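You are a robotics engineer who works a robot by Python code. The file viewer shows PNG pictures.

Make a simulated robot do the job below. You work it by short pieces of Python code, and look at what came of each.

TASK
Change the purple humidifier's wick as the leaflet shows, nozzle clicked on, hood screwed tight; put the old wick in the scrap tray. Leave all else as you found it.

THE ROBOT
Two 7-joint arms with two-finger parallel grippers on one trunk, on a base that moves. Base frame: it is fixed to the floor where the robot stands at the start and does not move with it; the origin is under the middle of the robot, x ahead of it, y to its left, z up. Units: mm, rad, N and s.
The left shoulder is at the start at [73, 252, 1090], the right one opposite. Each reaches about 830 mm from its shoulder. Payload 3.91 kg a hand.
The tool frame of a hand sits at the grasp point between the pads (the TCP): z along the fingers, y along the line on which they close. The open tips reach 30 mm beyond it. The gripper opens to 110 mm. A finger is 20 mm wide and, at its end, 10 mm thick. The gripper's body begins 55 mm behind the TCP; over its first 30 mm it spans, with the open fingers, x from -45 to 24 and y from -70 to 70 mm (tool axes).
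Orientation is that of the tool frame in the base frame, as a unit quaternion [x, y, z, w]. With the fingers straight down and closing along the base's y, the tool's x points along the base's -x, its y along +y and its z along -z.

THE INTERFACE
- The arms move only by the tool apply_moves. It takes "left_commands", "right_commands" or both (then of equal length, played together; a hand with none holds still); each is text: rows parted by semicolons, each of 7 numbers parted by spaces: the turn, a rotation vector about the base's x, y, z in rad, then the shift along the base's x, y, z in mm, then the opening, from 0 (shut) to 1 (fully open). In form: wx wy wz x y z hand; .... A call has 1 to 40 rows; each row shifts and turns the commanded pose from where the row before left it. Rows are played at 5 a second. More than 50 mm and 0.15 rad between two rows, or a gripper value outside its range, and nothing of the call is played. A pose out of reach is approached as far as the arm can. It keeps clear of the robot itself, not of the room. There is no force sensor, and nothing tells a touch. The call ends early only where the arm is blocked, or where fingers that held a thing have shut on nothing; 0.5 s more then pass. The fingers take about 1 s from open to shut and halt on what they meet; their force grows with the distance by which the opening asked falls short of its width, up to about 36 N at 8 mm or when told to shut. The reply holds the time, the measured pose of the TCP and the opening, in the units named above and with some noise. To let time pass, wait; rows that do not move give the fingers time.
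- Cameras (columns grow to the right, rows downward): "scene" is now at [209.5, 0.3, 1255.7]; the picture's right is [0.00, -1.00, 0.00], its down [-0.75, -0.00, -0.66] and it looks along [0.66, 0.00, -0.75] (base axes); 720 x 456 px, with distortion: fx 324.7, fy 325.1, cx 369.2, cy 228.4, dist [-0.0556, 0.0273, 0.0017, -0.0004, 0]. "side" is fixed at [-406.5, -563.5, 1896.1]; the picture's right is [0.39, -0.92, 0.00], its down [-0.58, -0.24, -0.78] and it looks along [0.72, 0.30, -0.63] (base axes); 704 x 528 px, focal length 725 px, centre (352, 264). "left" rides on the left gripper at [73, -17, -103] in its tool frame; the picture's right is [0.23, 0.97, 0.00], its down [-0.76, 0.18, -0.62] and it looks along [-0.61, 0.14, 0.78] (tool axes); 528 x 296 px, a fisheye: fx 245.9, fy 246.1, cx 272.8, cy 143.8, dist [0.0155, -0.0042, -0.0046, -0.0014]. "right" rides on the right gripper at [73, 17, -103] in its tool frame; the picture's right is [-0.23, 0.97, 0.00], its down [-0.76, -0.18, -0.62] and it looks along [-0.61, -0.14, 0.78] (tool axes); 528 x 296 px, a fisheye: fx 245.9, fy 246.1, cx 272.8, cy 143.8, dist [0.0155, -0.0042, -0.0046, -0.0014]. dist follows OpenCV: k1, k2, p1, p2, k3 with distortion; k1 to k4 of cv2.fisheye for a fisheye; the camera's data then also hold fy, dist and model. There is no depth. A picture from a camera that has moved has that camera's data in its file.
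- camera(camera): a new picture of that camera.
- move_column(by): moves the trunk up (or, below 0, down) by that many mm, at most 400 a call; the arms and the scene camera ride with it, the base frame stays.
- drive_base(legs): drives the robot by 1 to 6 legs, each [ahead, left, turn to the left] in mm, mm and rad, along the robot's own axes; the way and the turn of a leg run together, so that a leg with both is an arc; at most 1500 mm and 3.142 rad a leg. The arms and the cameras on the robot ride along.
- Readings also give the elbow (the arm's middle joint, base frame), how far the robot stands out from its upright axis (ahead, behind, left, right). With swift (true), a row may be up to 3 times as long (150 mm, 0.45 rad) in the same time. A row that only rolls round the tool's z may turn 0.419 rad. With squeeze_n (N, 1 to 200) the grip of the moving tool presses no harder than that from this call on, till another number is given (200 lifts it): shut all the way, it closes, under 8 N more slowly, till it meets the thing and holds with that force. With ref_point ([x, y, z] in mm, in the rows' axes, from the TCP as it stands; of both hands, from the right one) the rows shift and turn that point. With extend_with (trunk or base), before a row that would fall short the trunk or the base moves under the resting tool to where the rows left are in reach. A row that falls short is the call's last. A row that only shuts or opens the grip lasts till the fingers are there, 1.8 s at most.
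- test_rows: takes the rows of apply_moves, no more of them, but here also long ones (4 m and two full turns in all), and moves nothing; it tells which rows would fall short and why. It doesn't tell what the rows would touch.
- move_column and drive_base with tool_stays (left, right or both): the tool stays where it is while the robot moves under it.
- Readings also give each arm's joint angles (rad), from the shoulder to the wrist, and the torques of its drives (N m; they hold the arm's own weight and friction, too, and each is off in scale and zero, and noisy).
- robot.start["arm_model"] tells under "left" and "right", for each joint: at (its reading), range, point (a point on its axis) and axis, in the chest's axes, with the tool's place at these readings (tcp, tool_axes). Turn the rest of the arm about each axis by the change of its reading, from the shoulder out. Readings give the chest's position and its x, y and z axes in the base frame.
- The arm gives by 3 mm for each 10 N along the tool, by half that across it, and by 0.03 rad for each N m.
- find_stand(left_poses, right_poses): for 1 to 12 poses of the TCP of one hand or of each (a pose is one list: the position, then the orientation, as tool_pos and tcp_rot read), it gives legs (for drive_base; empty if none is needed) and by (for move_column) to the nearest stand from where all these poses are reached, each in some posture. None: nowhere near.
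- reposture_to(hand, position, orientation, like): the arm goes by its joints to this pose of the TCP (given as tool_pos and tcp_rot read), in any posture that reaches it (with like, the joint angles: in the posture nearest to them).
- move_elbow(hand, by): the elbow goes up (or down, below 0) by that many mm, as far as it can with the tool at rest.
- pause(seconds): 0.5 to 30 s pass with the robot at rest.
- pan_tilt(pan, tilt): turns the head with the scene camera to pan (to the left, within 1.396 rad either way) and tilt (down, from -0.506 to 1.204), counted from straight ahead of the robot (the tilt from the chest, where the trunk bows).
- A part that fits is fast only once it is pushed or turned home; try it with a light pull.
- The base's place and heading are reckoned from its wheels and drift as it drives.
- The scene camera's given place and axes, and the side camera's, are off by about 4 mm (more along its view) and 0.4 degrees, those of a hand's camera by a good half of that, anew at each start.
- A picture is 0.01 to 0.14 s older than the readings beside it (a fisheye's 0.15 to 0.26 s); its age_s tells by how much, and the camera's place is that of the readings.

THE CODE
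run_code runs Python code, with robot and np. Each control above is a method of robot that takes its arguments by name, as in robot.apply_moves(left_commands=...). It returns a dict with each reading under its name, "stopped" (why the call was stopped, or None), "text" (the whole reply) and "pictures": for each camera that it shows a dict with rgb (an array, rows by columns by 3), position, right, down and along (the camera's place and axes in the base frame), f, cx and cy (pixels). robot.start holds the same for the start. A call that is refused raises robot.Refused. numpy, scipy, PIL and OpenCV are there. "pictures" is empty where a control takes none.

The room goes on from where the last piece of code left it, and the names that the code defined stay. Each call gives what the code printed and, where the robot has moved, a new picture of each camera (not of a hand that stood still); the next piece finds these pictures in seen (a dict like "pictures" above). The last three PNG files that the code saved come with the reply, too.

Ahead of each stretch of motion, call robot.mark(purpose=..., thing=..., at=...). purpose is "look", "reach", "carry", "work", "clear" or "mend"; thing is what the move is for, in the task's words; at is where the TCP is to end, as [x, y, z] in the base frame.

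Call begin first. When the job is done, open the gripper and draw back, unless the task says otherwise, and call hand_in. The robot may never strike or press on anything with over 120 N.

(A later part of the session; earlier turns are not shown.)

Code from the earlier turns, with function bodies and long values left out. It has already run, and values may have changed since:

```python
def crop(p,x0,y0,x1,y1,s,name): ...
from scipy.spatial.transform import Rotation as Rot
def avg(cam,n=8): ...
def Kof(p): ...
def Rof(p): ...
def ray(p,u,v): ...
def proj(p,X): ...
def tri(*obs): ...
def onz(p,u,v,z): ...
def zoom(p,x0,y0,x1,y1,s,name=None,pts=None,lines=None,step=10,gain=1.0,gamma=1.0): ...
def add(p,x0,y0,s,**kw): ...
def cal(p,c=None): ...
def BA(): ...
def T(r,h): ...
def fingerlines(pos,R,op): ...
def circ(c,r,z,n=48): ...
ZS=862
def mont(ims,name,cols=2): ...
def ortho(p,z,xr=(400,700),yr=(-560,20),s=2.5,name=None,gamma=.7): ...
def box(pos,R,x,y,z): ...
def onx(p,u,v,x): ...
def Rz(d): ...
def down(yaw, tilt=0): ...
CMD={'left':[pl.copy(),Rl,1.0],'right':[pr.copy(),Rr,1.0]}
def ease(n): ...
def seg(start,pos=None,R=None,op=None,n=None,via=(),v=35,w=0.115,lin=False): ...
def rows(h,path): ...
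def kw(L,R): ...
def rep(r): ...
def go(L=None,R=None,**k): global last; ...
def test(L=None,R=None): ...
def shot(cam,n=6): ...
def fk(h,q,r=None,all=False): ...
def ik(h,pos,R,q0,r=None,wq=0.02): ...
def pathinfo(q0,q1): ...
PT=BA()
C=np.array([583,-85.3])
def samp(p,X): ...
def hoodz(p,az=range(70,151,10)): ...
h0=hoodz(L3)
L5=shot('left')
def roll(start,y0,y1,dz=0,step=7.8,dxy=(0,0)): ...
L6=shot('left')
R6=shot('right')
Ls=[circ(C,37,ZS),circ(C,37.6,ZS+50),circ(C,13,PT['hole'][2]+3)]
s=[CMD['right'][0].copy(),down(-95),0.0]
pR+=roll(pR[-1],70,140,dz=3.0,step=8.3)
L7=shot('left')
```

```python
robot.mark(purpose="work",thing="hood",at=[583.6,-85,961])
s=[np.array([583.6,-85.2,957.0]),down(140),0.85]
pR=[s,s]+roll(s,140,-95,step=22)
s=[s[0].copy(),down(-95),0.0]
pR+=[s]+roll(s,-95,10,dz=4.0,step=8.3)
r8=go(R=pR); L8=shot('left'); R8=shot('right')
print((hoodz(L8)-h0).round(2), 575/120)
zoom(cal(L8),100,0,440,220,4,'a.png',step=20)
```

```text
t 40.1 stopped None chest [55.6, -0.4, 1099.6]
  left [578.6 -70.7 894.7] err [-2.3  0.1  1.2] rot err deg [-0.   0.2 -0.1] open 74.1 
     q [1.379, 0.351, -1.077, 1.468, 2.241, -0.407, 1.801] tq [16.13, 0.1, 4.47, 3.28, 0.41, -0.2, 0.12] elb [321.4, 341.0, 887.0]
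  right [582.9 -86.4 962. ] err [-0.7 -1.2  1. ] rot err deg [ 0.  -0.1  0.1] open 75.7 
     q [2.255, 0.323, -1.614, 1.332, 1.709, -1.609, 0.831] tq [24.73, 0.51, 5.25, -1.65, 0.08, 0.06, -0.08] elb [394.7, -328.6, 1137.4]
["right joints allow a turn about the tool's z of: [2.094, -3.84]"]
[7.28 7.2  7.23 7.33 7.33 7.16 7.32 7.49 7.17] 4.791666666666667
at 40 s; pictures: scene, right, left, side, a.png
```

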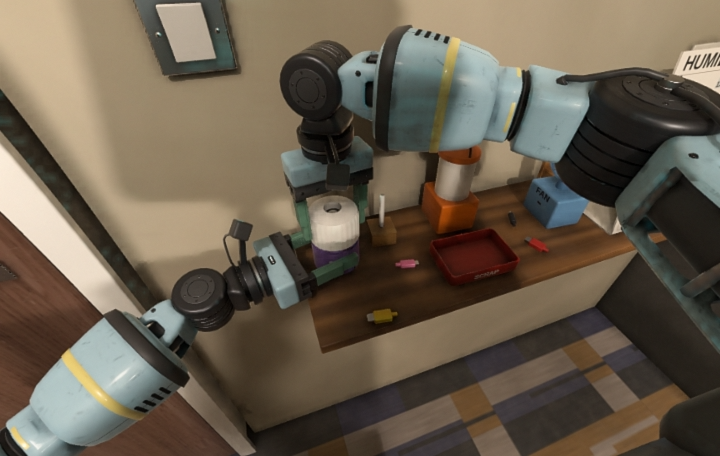

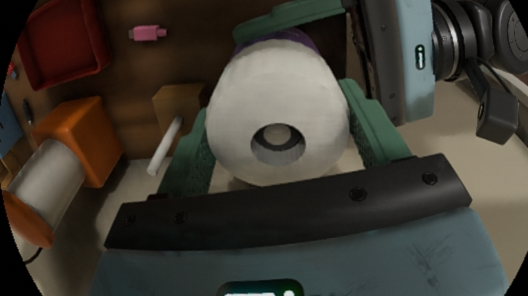

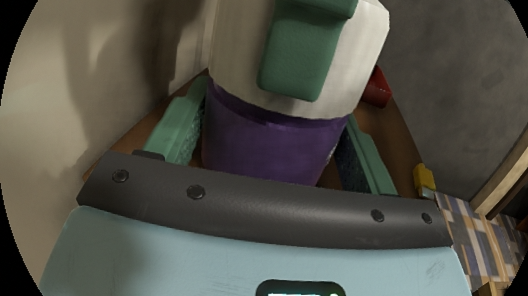

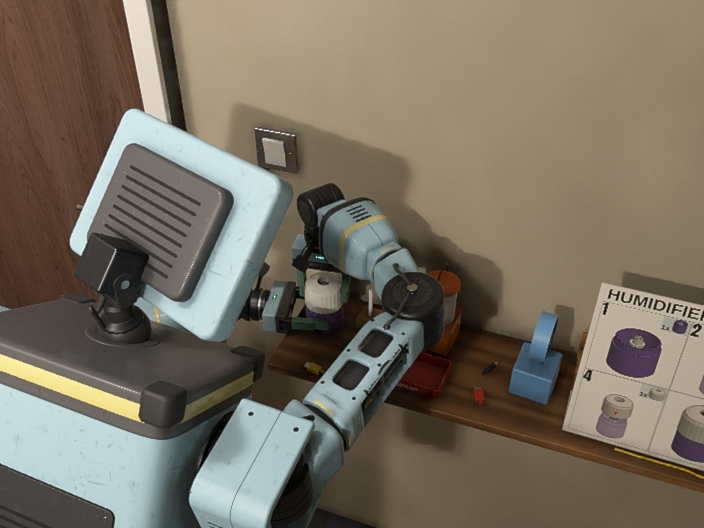

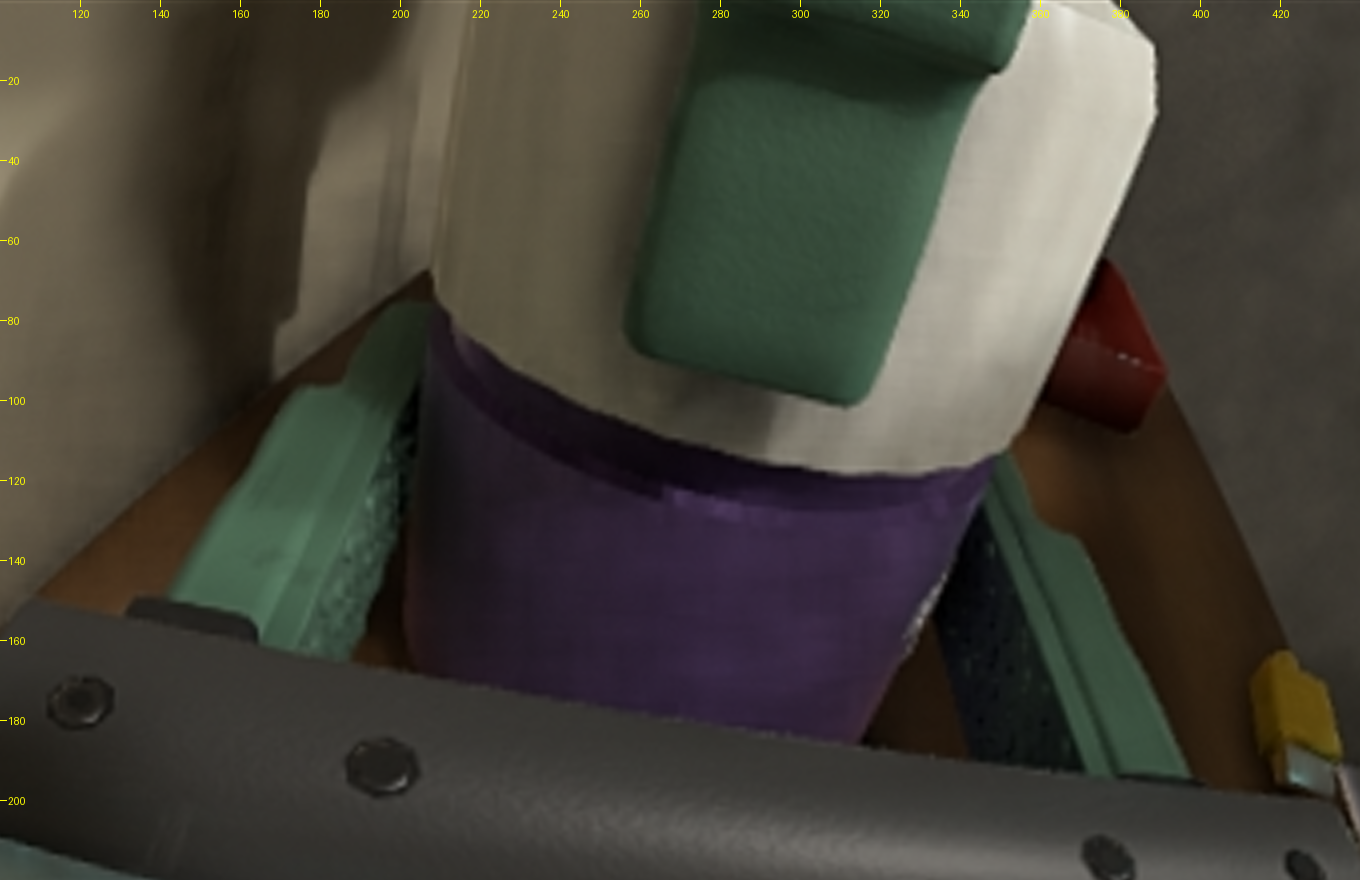

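```python
def path(start,pts,R=None,op=None,v=22,rad=25,rr=(0,1),oo=(0,1),w=0.125,n=None):
    # polyline with rounded corners; turn / opening happen over fractions rr / oo of its length
    P_=[start[0]]+[np.array(p,float) for p in pts]; cur=[P_[0]]
    for i in range(1,len(P_)-1):
        a,b,c_=P_[i-1],P_[i],P_[i+1]; ra=min(rad,np.linalg.norm(b-a)*.5); rc=min(rad,np.linalg.norm(c_-b)*.5)
        A=b+(a-b)/np.linalg.norm(a-b)*ra; B_=b+(c_-b)/np.linalg.norm(c_-b)*rc
        cur+=[(1-t)**2*A+2*t*(1-t)*b+t*t*B_ for t in np.linspace(0,1,20)]
    cur=np.array(cur+[P_[-1]]); sl=np.r_[0,np.cumsum(np.linalg.norm(np.diff(cur,axis=0),axis=1))]
    R=start[1] if R is None else R; op=start[2] if op is None else op; rv=(R*start[1].inv()).as_rotvec()
    n=n or int(max(3,np.ceil(sl[-1]/v)))
    while True:
        t=np.arange(1,n+1)/n; S=0.8*(3*t*t-2*t**3)+0.2*t
        fr=np.clip((S-rr[0])/(rr[1]-rr[0]),0,1)
        if np.diff(np.r_[0,fr]).max()*np.linalg.norm(rv)<=0.146: break
        n+=1
    fo=np.clip((S-oo[0])/(oo[1]-oo[0]),0,1)
    return [[np.array([np.interp(s*sl[-1],sl,cur[:,k]) for k in range(3)]),Rot.from_rotvec(rv*a)*start[1],start[2]+(op-start[2])*b] for s,a,b in zip(S,fr,fo)]
HS=np.array([483,-184.])
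robot.mark(purpose="carry",thing="hood",at=[483,-184,904])
pR=path(CMD['right'],[[583.6,-85.2,1020],[*HS,1020],[*HS,909]],down(-50),rr=(.15,.8),v=18,rad=30)
pR+=[[np.r_[HS,906],down(-50),0],[np.r_[HS,904.3],down(-50),0]]
t=robot.test_rows(**kw(None,pR))['text']; print(t,len(pR))
if t.startswith('every'):
    r9=go(R=pR); L9=shot('left'); R9=shot('right'); S9=shot('scene'); SD9=shot('side')
    zoom(cal(L9),100,0,480,220,4,'a.png',step=20,gamma=.7); zoom(cal(S9),280,170,480,340,6,'b.png',gamma=.7)
```

```text
every row is in reach 19
t 44.0 stopped None chest [55.2, -0.3, 1099.8]
  left [578.7 -70.7 894.7] err [-2.2  0.1  1.2] rot err deg [-0.1  0.3 -0. ] open 74.1 
     q [1.377, 0.349, -1.075, 1.464, 2.241, -0.408, 1.798] tq [16.79, 0.45, 4.28, 3.59, 0.39, -0.15, 0.15] elb [321.4, 341.0, 887.0]
  right [ 482.4 -184.3  905.8] err [-0.6 -0.3  1.5] rot err deg [-0.   0.3  0.1] open 75.7 
     q [2.246, 0.738, -1.731, 1.922, 1.651, -1.477, 2.042] tq [19.64, -0.07, 5.37, -0.87, 0.05, 0.18, -0.08] elb [338.6, -453.8, 1121.6]
["right joints allow a turn about the tool's z of: [0.873, -5.061]"]
at 44 s; pictures: scene, right, side, a.png, b.png
```

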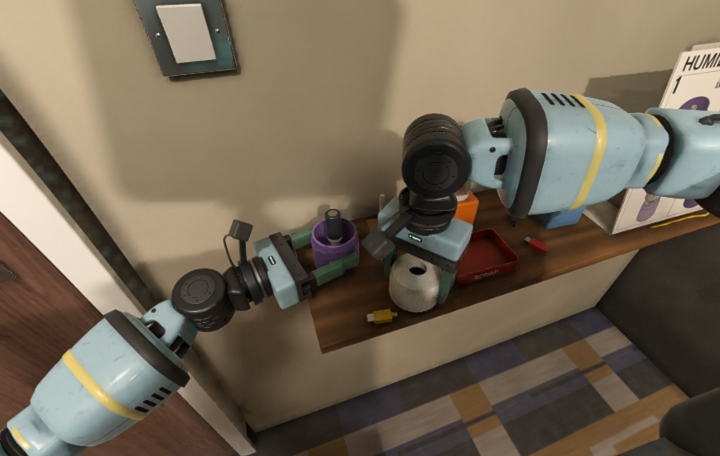

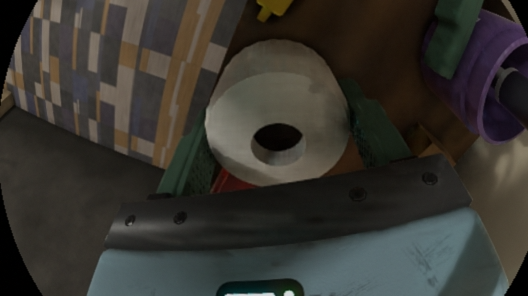

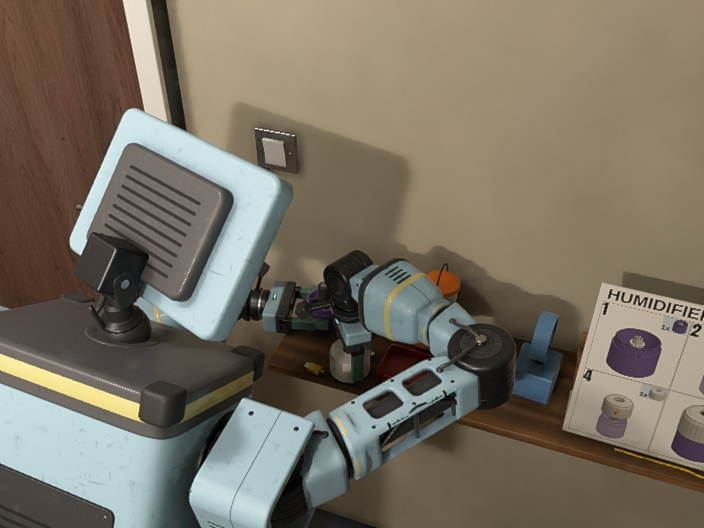

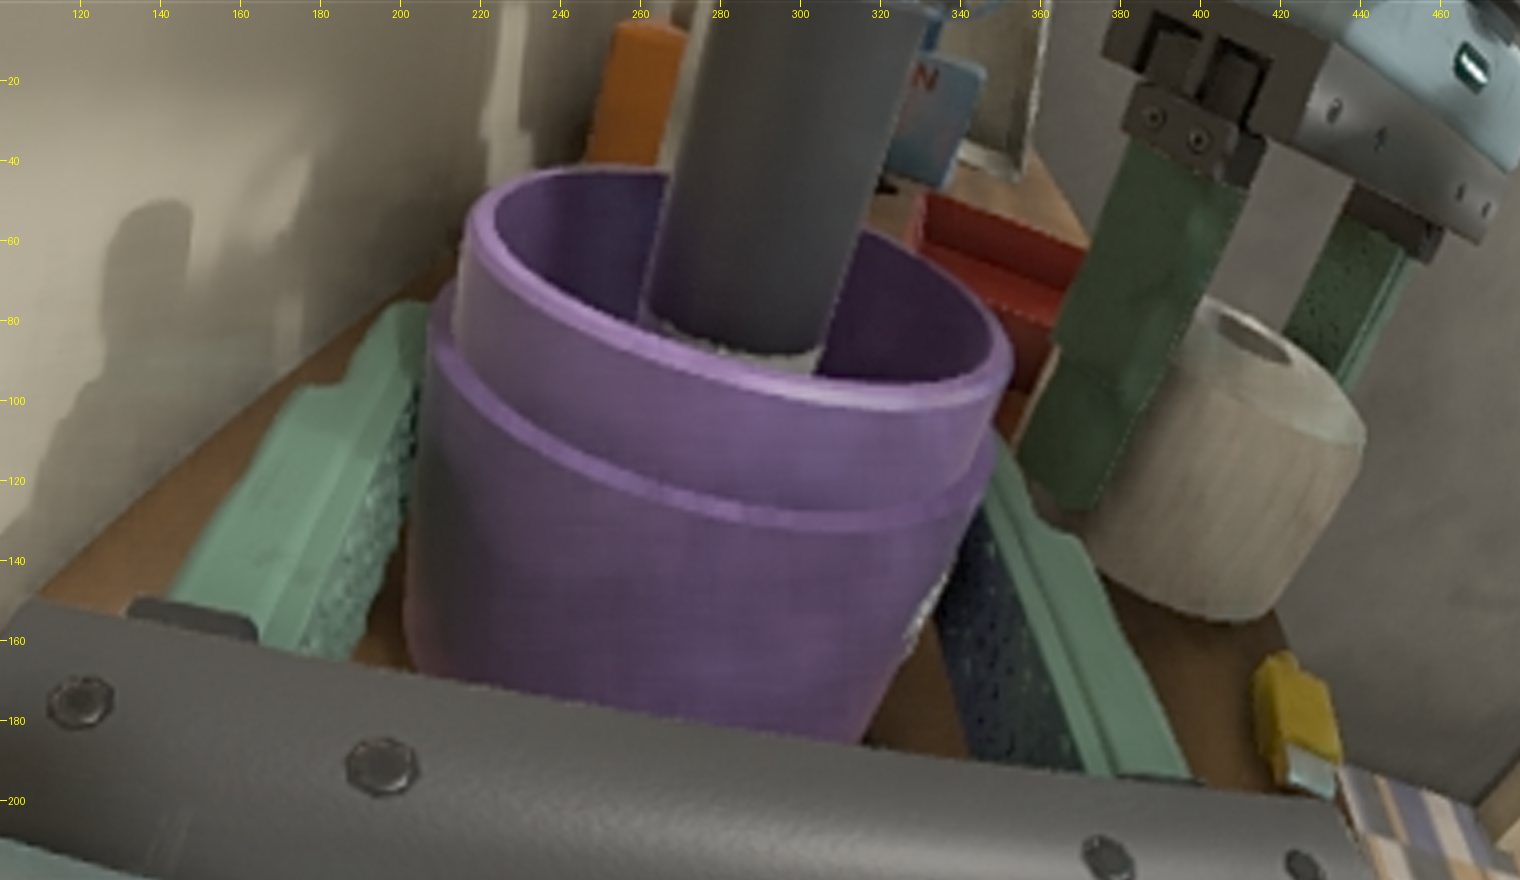

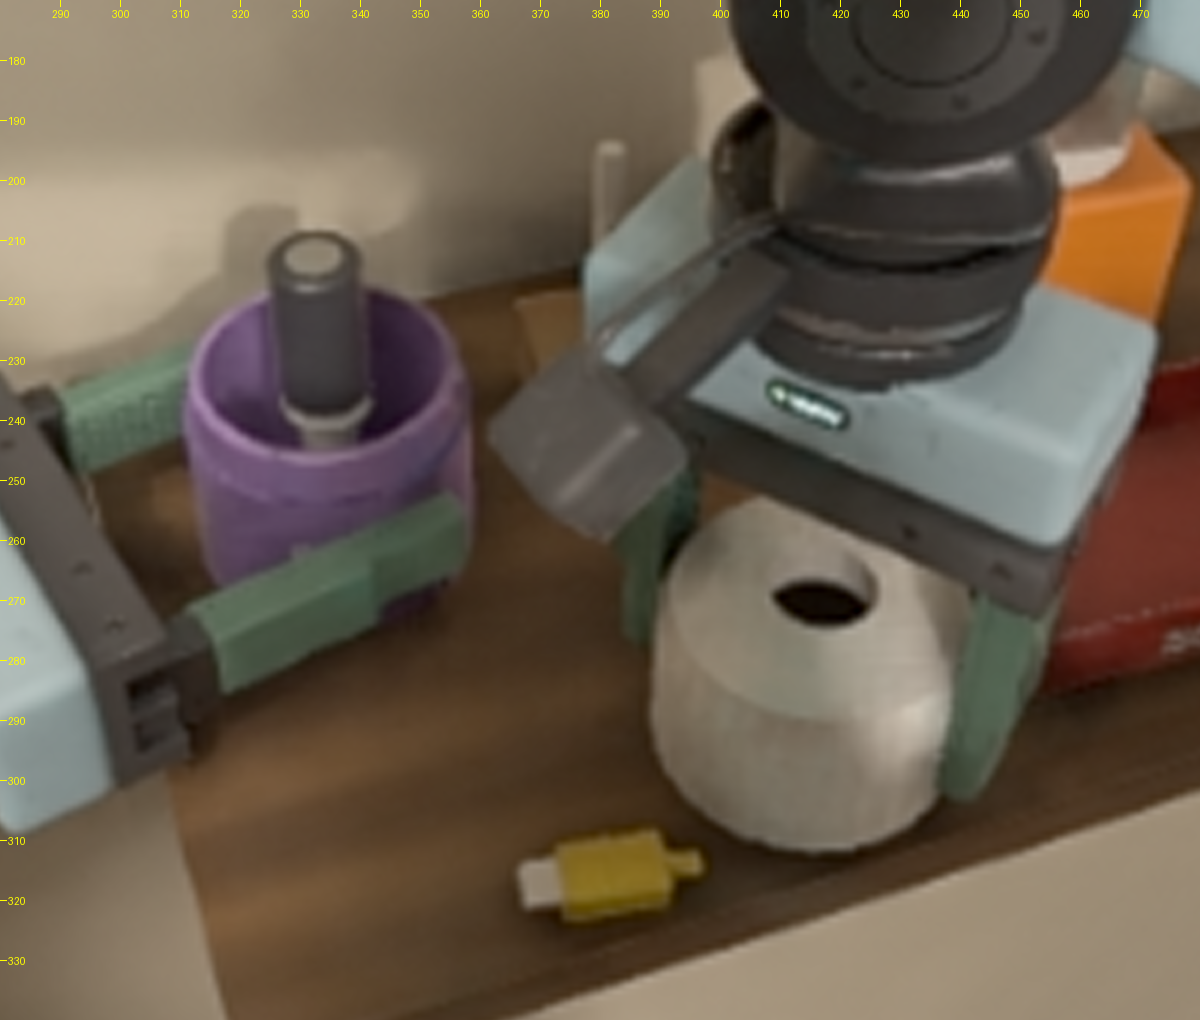

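```python
Ls=[circ(C,35,923),circ(C,37,910),circ(C,11,961),circ(C,11,915)]
mont([zoom(cal(L9),190,0,370,170,4,lines=Ls,step=20,gamma=.7), zoom(cal(S9),300,195,370,270,9,lines=Ls,gamma=.7)],'a.png')
robot.mark(purpose="clear",thing="hood",at=[483,-184,990])
s=[np.r_[HS,903.3],down(-50),0.0]
r10=go(R=[s,[s[0],s[1],0.85]]); L10=shot('left')
robot.mark(purpose="reach",thing="nozzle",at=[583.5,-85,963])
pR=path(CMD['right'],[[*HS,1005],[583.5,-85,1010],[583.5,-85,963]],down(5),0.42,rr=(.2,.8),oo=(.25,.8),v=20,rad=35)
r11=go(R=pR); L11=shot('left'); R11=shot('right'); S11=shot('scene')
mont([zoom(cal(L9),350,60,460,170,6,gamma=.7),zoom(cal(L11),350,60,460,170,6,gamma=.7)],'b.png')
mont([zoom(cal(L11),190,0,370,170,4,step=20,gamma=.7), zoom(cal(R11),190,10,370,180,4,lines=Ls,step=20,gamma=.7)],'c.png')
```

```text
t 44.7 stopped None chest [55.2, -0.3, 1099.8]
  left [578.7 -70.7 894.7] err [-2.2  0.1  1.2] rot err deg [-0.1  0.2  0.1] open 74.1 
     q [1.377, 0.349, -1.075, 1.464, 2.241, -0.408, 1.798] tq [16.74, 0.41, 4.31, 3.59, 0.4, -0.2, 0.14] elb [321.4, 341.0, 887.0]
  right [ 482.3 -183.7  904.4] err [-0.7  0.3  1.1] rot err deg [-0.   0.3  0.1] open 94.2 
     q [2.244, 0.738, -1.733, 1.922, 1.649, -1.475, 2.042] tq [19.25, -0.68, 5.24, -1.23, 0.08, 0.07, -0.11] elb [338.6, -453.8, 1121.6]
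["right joints allow a turn about the tool's z of: [0.873, -5.061]"]
t 48.3 stopped None chest [55.0, -0.3, 1100.3]
  left [578.6 -70.7 894.7] err [-2.3  0.1  1.2] rot err deg [-0.   0.1  0.2] open 74.1 
     q [1.375, 0.347, -1.075, 1.463, 2.241, -0.408, 1.796] tq [16.5, 0.21, 4.53, 3.51, 0.48, -0.2, 0.13] elb [321.9, 340.4, 887.2]
  right [583.2 -85.  963.9] err [-0.3  0.   0.9] rot err deg [ 0.2 -0.1  0. ] open 46.6 
     q [2.258, 0.323, -1.623, 1.332, 1.714, -1.6, 0.918] tq [24.31, 0.1, 4.86, -1.33, 0.18, 0.17, -0.17] elb [394.8, -327.5, 1138.6]
["right joints allow a turn about the tool's z of: [2.094, -3.84]"]
at 48 s; pictures: scene, right, side, a.png, b.png, c.png
```

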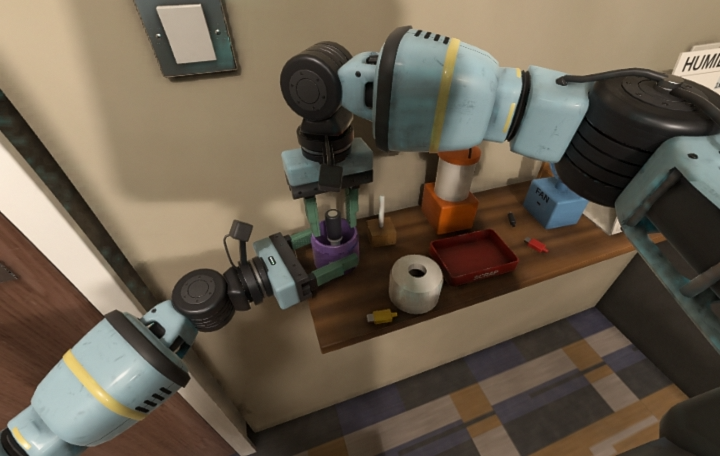

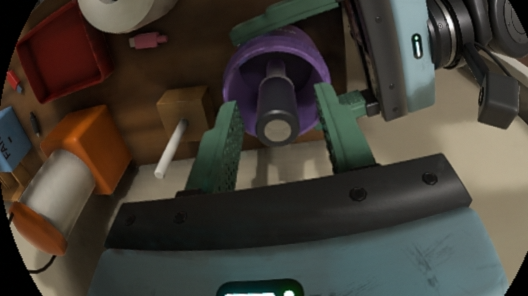

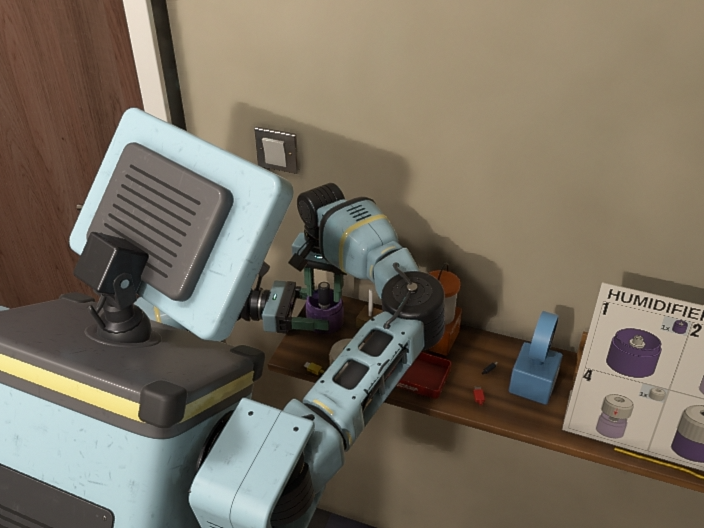

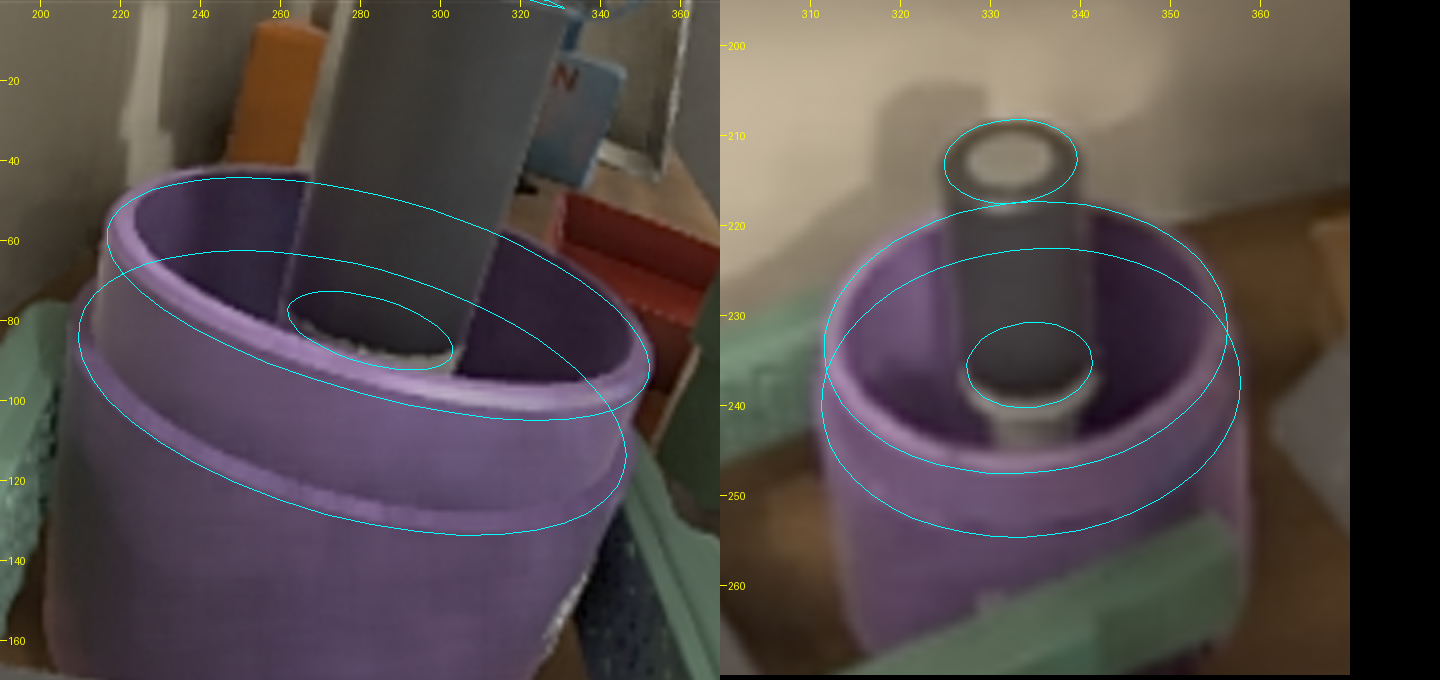

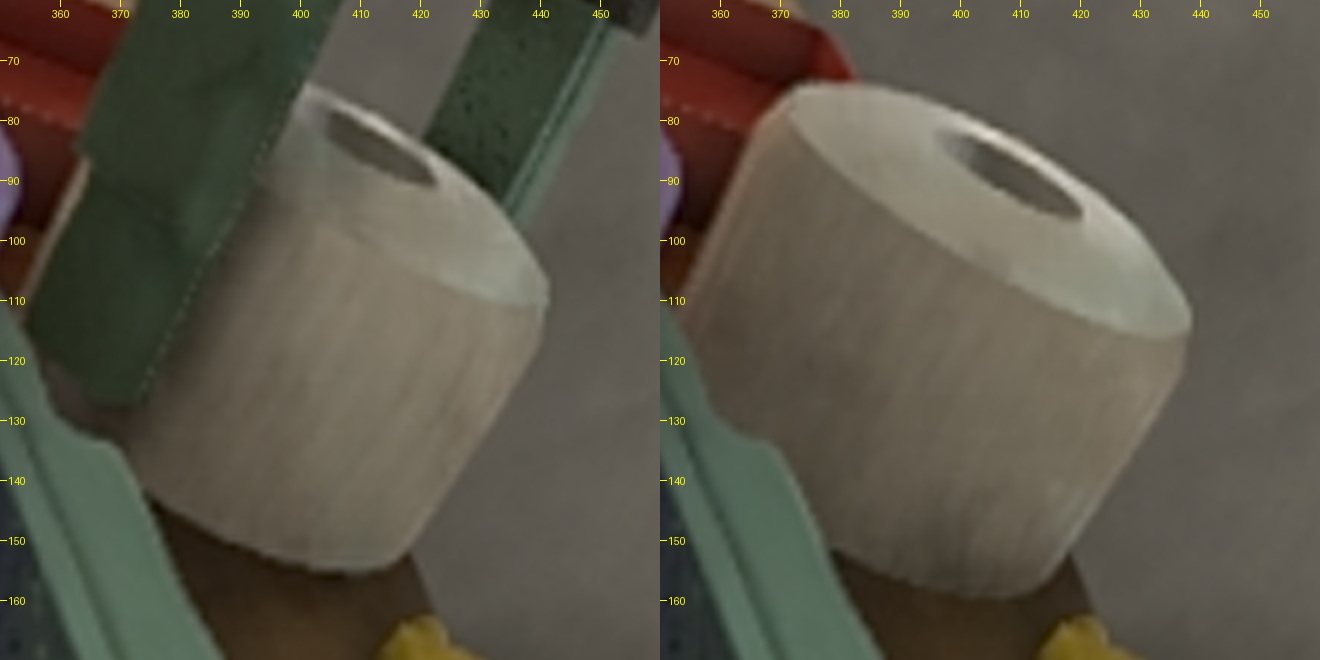

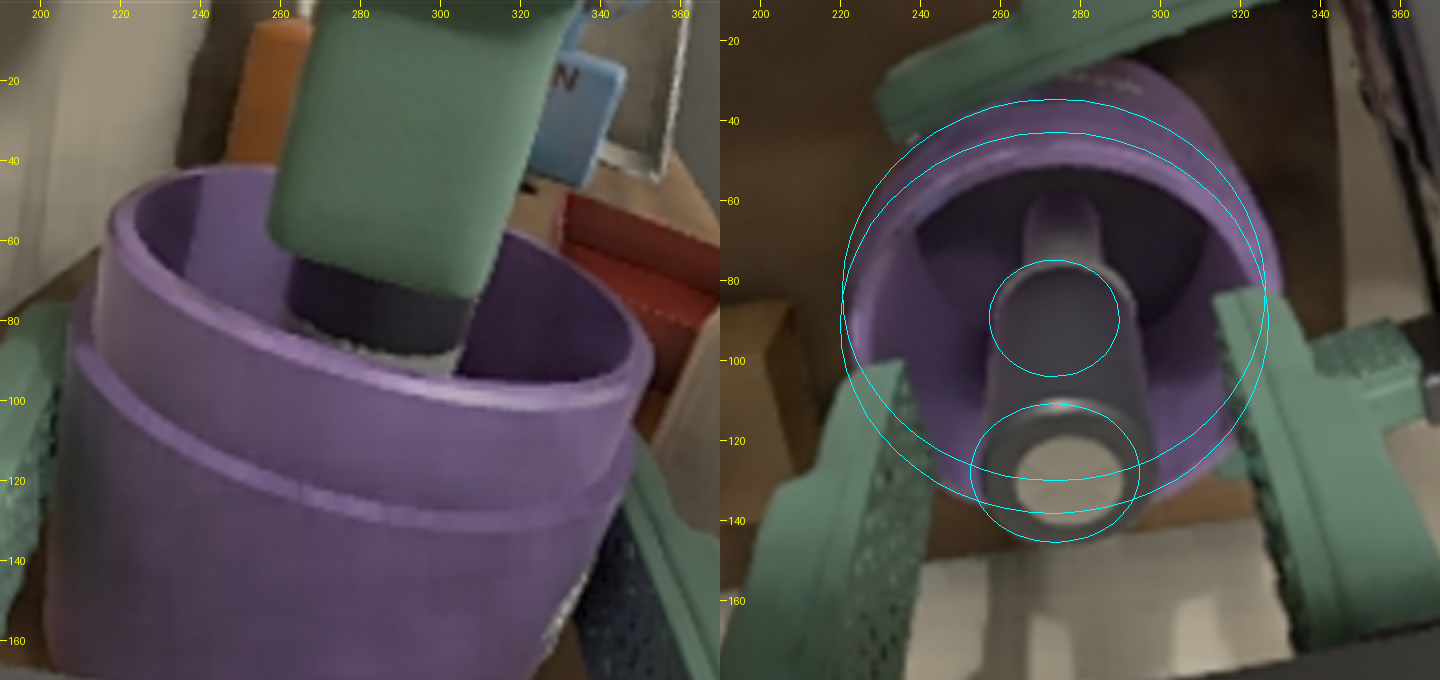

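```python
ZS=855.3
robot.mark(purpose="work",thing="nozzle",at=[584,-84,977])
g=np.array([584,-84.0,962.5])
r12=go(R=[[g,down(5),0.3],[g,down(5),0.0]]); L12=shot('left'); R12=shot('right')
r13=go(R=[[g+[0,0,k*2.0],down(5),0.0] for k in range(1,8)]); L13=shot('left'); R13=shot('right'); S13=shot('scene')
mont([zoom(cal(L12),190,0,370,170,4,step=20,gamma=.7), zoom(cal(R12),190,10,370,180,4,step=20,gamma=.7),zoom(cal(L13),190,0,370,170,4,step=20,gamma=.7), zoom(cal(R13),190,10,370,180,4,step=20,gamma=.7)],'c.png')
```

```text
t 49.0 stopped None chest [55.0, -0.3, 1100.3]
  left [579.5 -71.  894.5] err [-1.4 -0.2  1. ] rot err deg [-0.1  0.2  0. ] open 74.1 
     q [1.374, 0.349, -1.073, 1.464, 2.243, -0.41, 1.794] tq [16.24, -0.44, 4.25, 4.02, 0.43, -0.31, 0.1] elb [321.9, 340.4, 887.2]
  right [583.4 -83.3 964.2] err [-0.6  0.7  1.7] rot err deg [ 0.1 -0.1  0. ] open 23.1 
     q [2.258, 0.318, -1.621, 1.325, 1.714, -1.602, 0.916] tq [24.41, -1.02, 5.29, -1.25, 0.32, 0.52, -0.07] elb [393.6, -328.2, 1140.1]
["right joints allow a turn about the tool's z of: [2.094, -3.84]"]
t 50.7 stopped None chest [55.0, -0.2, 1100.3]
  left [579.  -71.5 894.6] err [-1.9 -0.7  1.1] rot err deg [0.1 0.  0.2] open 74.1 
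     q [1.377, 0.349, -1.077, 1.464, 2.239, -0.408, 1.798] tq [16.93, 1.11, 4.52, 3.49, 0.4, -0.21, 0.07] elb [321.8, 338.9, 887.6]
  right [584.3 -83.9 978.5] err [0.3 0.1 2. ] rot err deg [ 0.1 -0.1  0. ] open 22.9 
     q [2.278, 0.311, -1.607, 1.311, 1.724, -1.628, 0.911] tq [24.18, 0.07, 4.79, -1.64, 0.13, 0.03, -0.15] elb [392.8, -325.6, 1145.4]
["right joints allow a turn about the tool's z of: [2.094, -3.84]"]
at 51 s; pictures: scene, right, left, side, c.png
```

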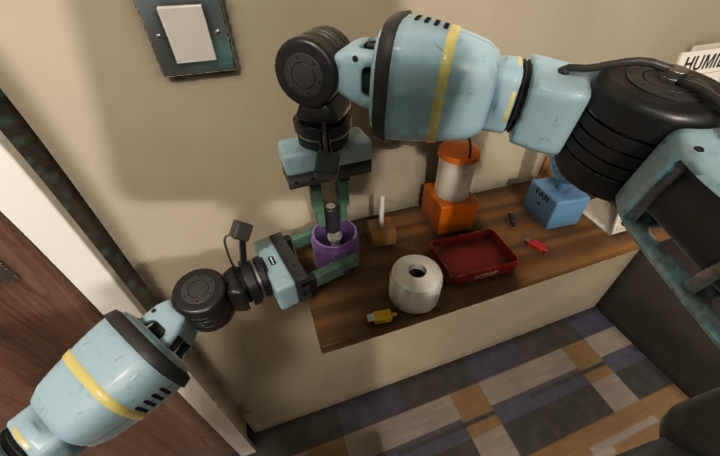

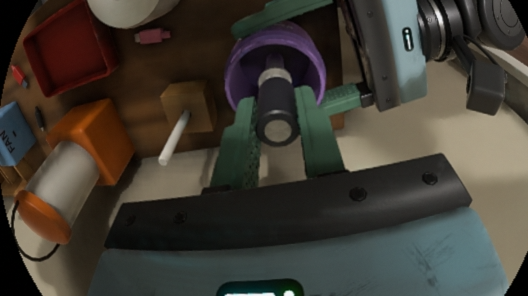

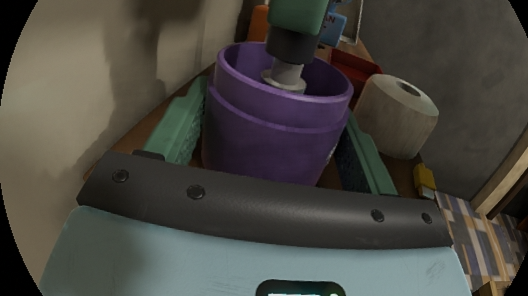

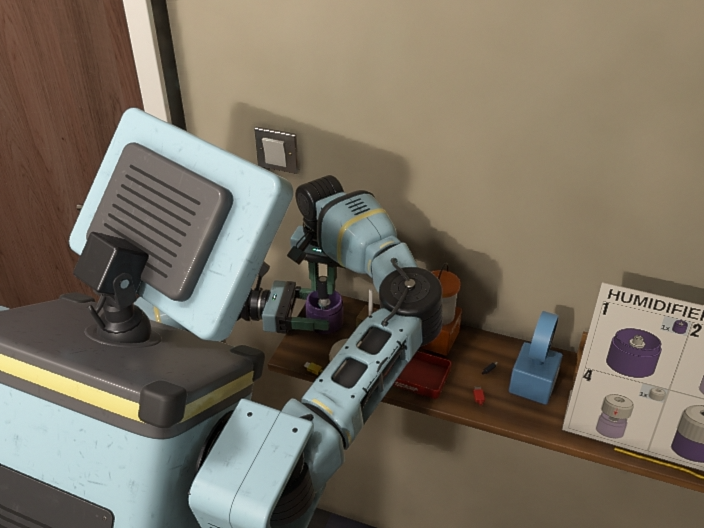

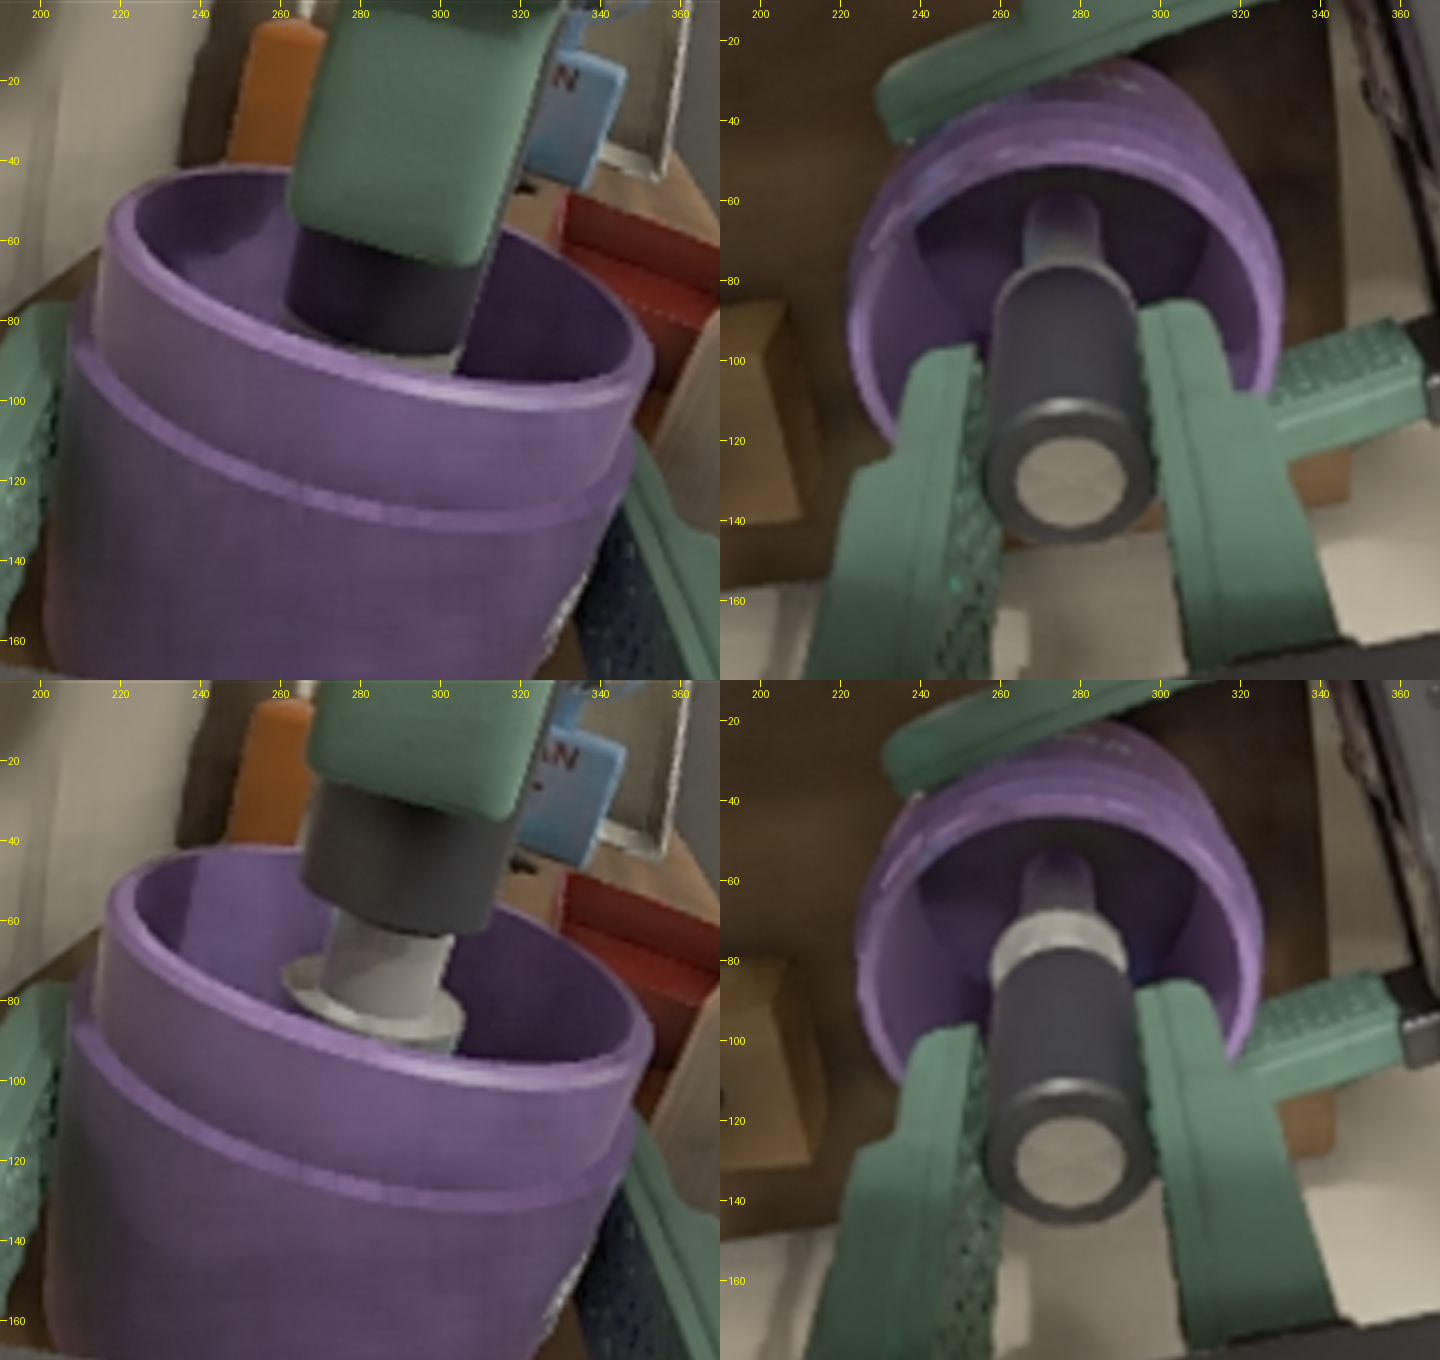

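```python
o,d=ray(cal(L9),413.5,84.7); k=np.hypot(*(np.array([482.4,-184.3])-o[:2])); X0=o+d*k/np.hypot(*d[:2]); o,d=ray(cal(L11),408.3,89.2); X1=o+d*k/np.hypot(*d[:2]); print(X0,X1)
NS=np.array([500,-98.])
robot.mark(purpose="carry",thing="nozzle",at=[500,-98,902])
pR=path(CMD['right'],[[584,-84,1035],[*NS,1020],[*NS,908]],v=16,rad=22)
pR+=[[np.r_[NS,z],down(5),0] for z in(904,901.5)]
r14=go(R=pR); L14=shot('left'); R14=shot('right'); S14=shot('scene'); SD14=shot('side')
zoom(cal(L14),190,0,480,220,5,'a.png',step=20,gamma=.7); zoom(cal(S14),280,170,480,340,6,'b.png',gamma=.7)
```

```text
[ 479.69846268 -183.19645384  917.00371452] [ 481.94944312 -184.11854439  910.73625661]
t 54.5 stopped None chest [54.3, -0.4, 1098.8]
  left [578.3 -69.8 894.1] err [-2.6  1.   0.6] rot err deg [ 0.1 -0.1  0.1] open 74.1 
     q [1.377, 0.351, -1.077, 1.466, 2.238, -0.407, 1.798] tq [17.78, 0.84, 4.51, 4.12, 0.42, -0.03, 0.2] elb [321.8, 338.9, 887.6]
  right [500.  -97.6 905. ] err [0.  0.4 3.5] rot err deg [ 0.2 -0.2  0. ] open 22.9 
     q [2.196, 0.487, -1.67, 1.759, 1.639, -1.497, 1.176] tq [17.55, -0.94, 3.07, -1.19, 0.03, 0.58, -0.21] elb [380.9, -379.9, 1115.2]
["right joints allow a turn about the tool's z of: [1.745, -4.189]"]
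at 55 s; pictures: scene, right, left, side, a.png, b.png
```

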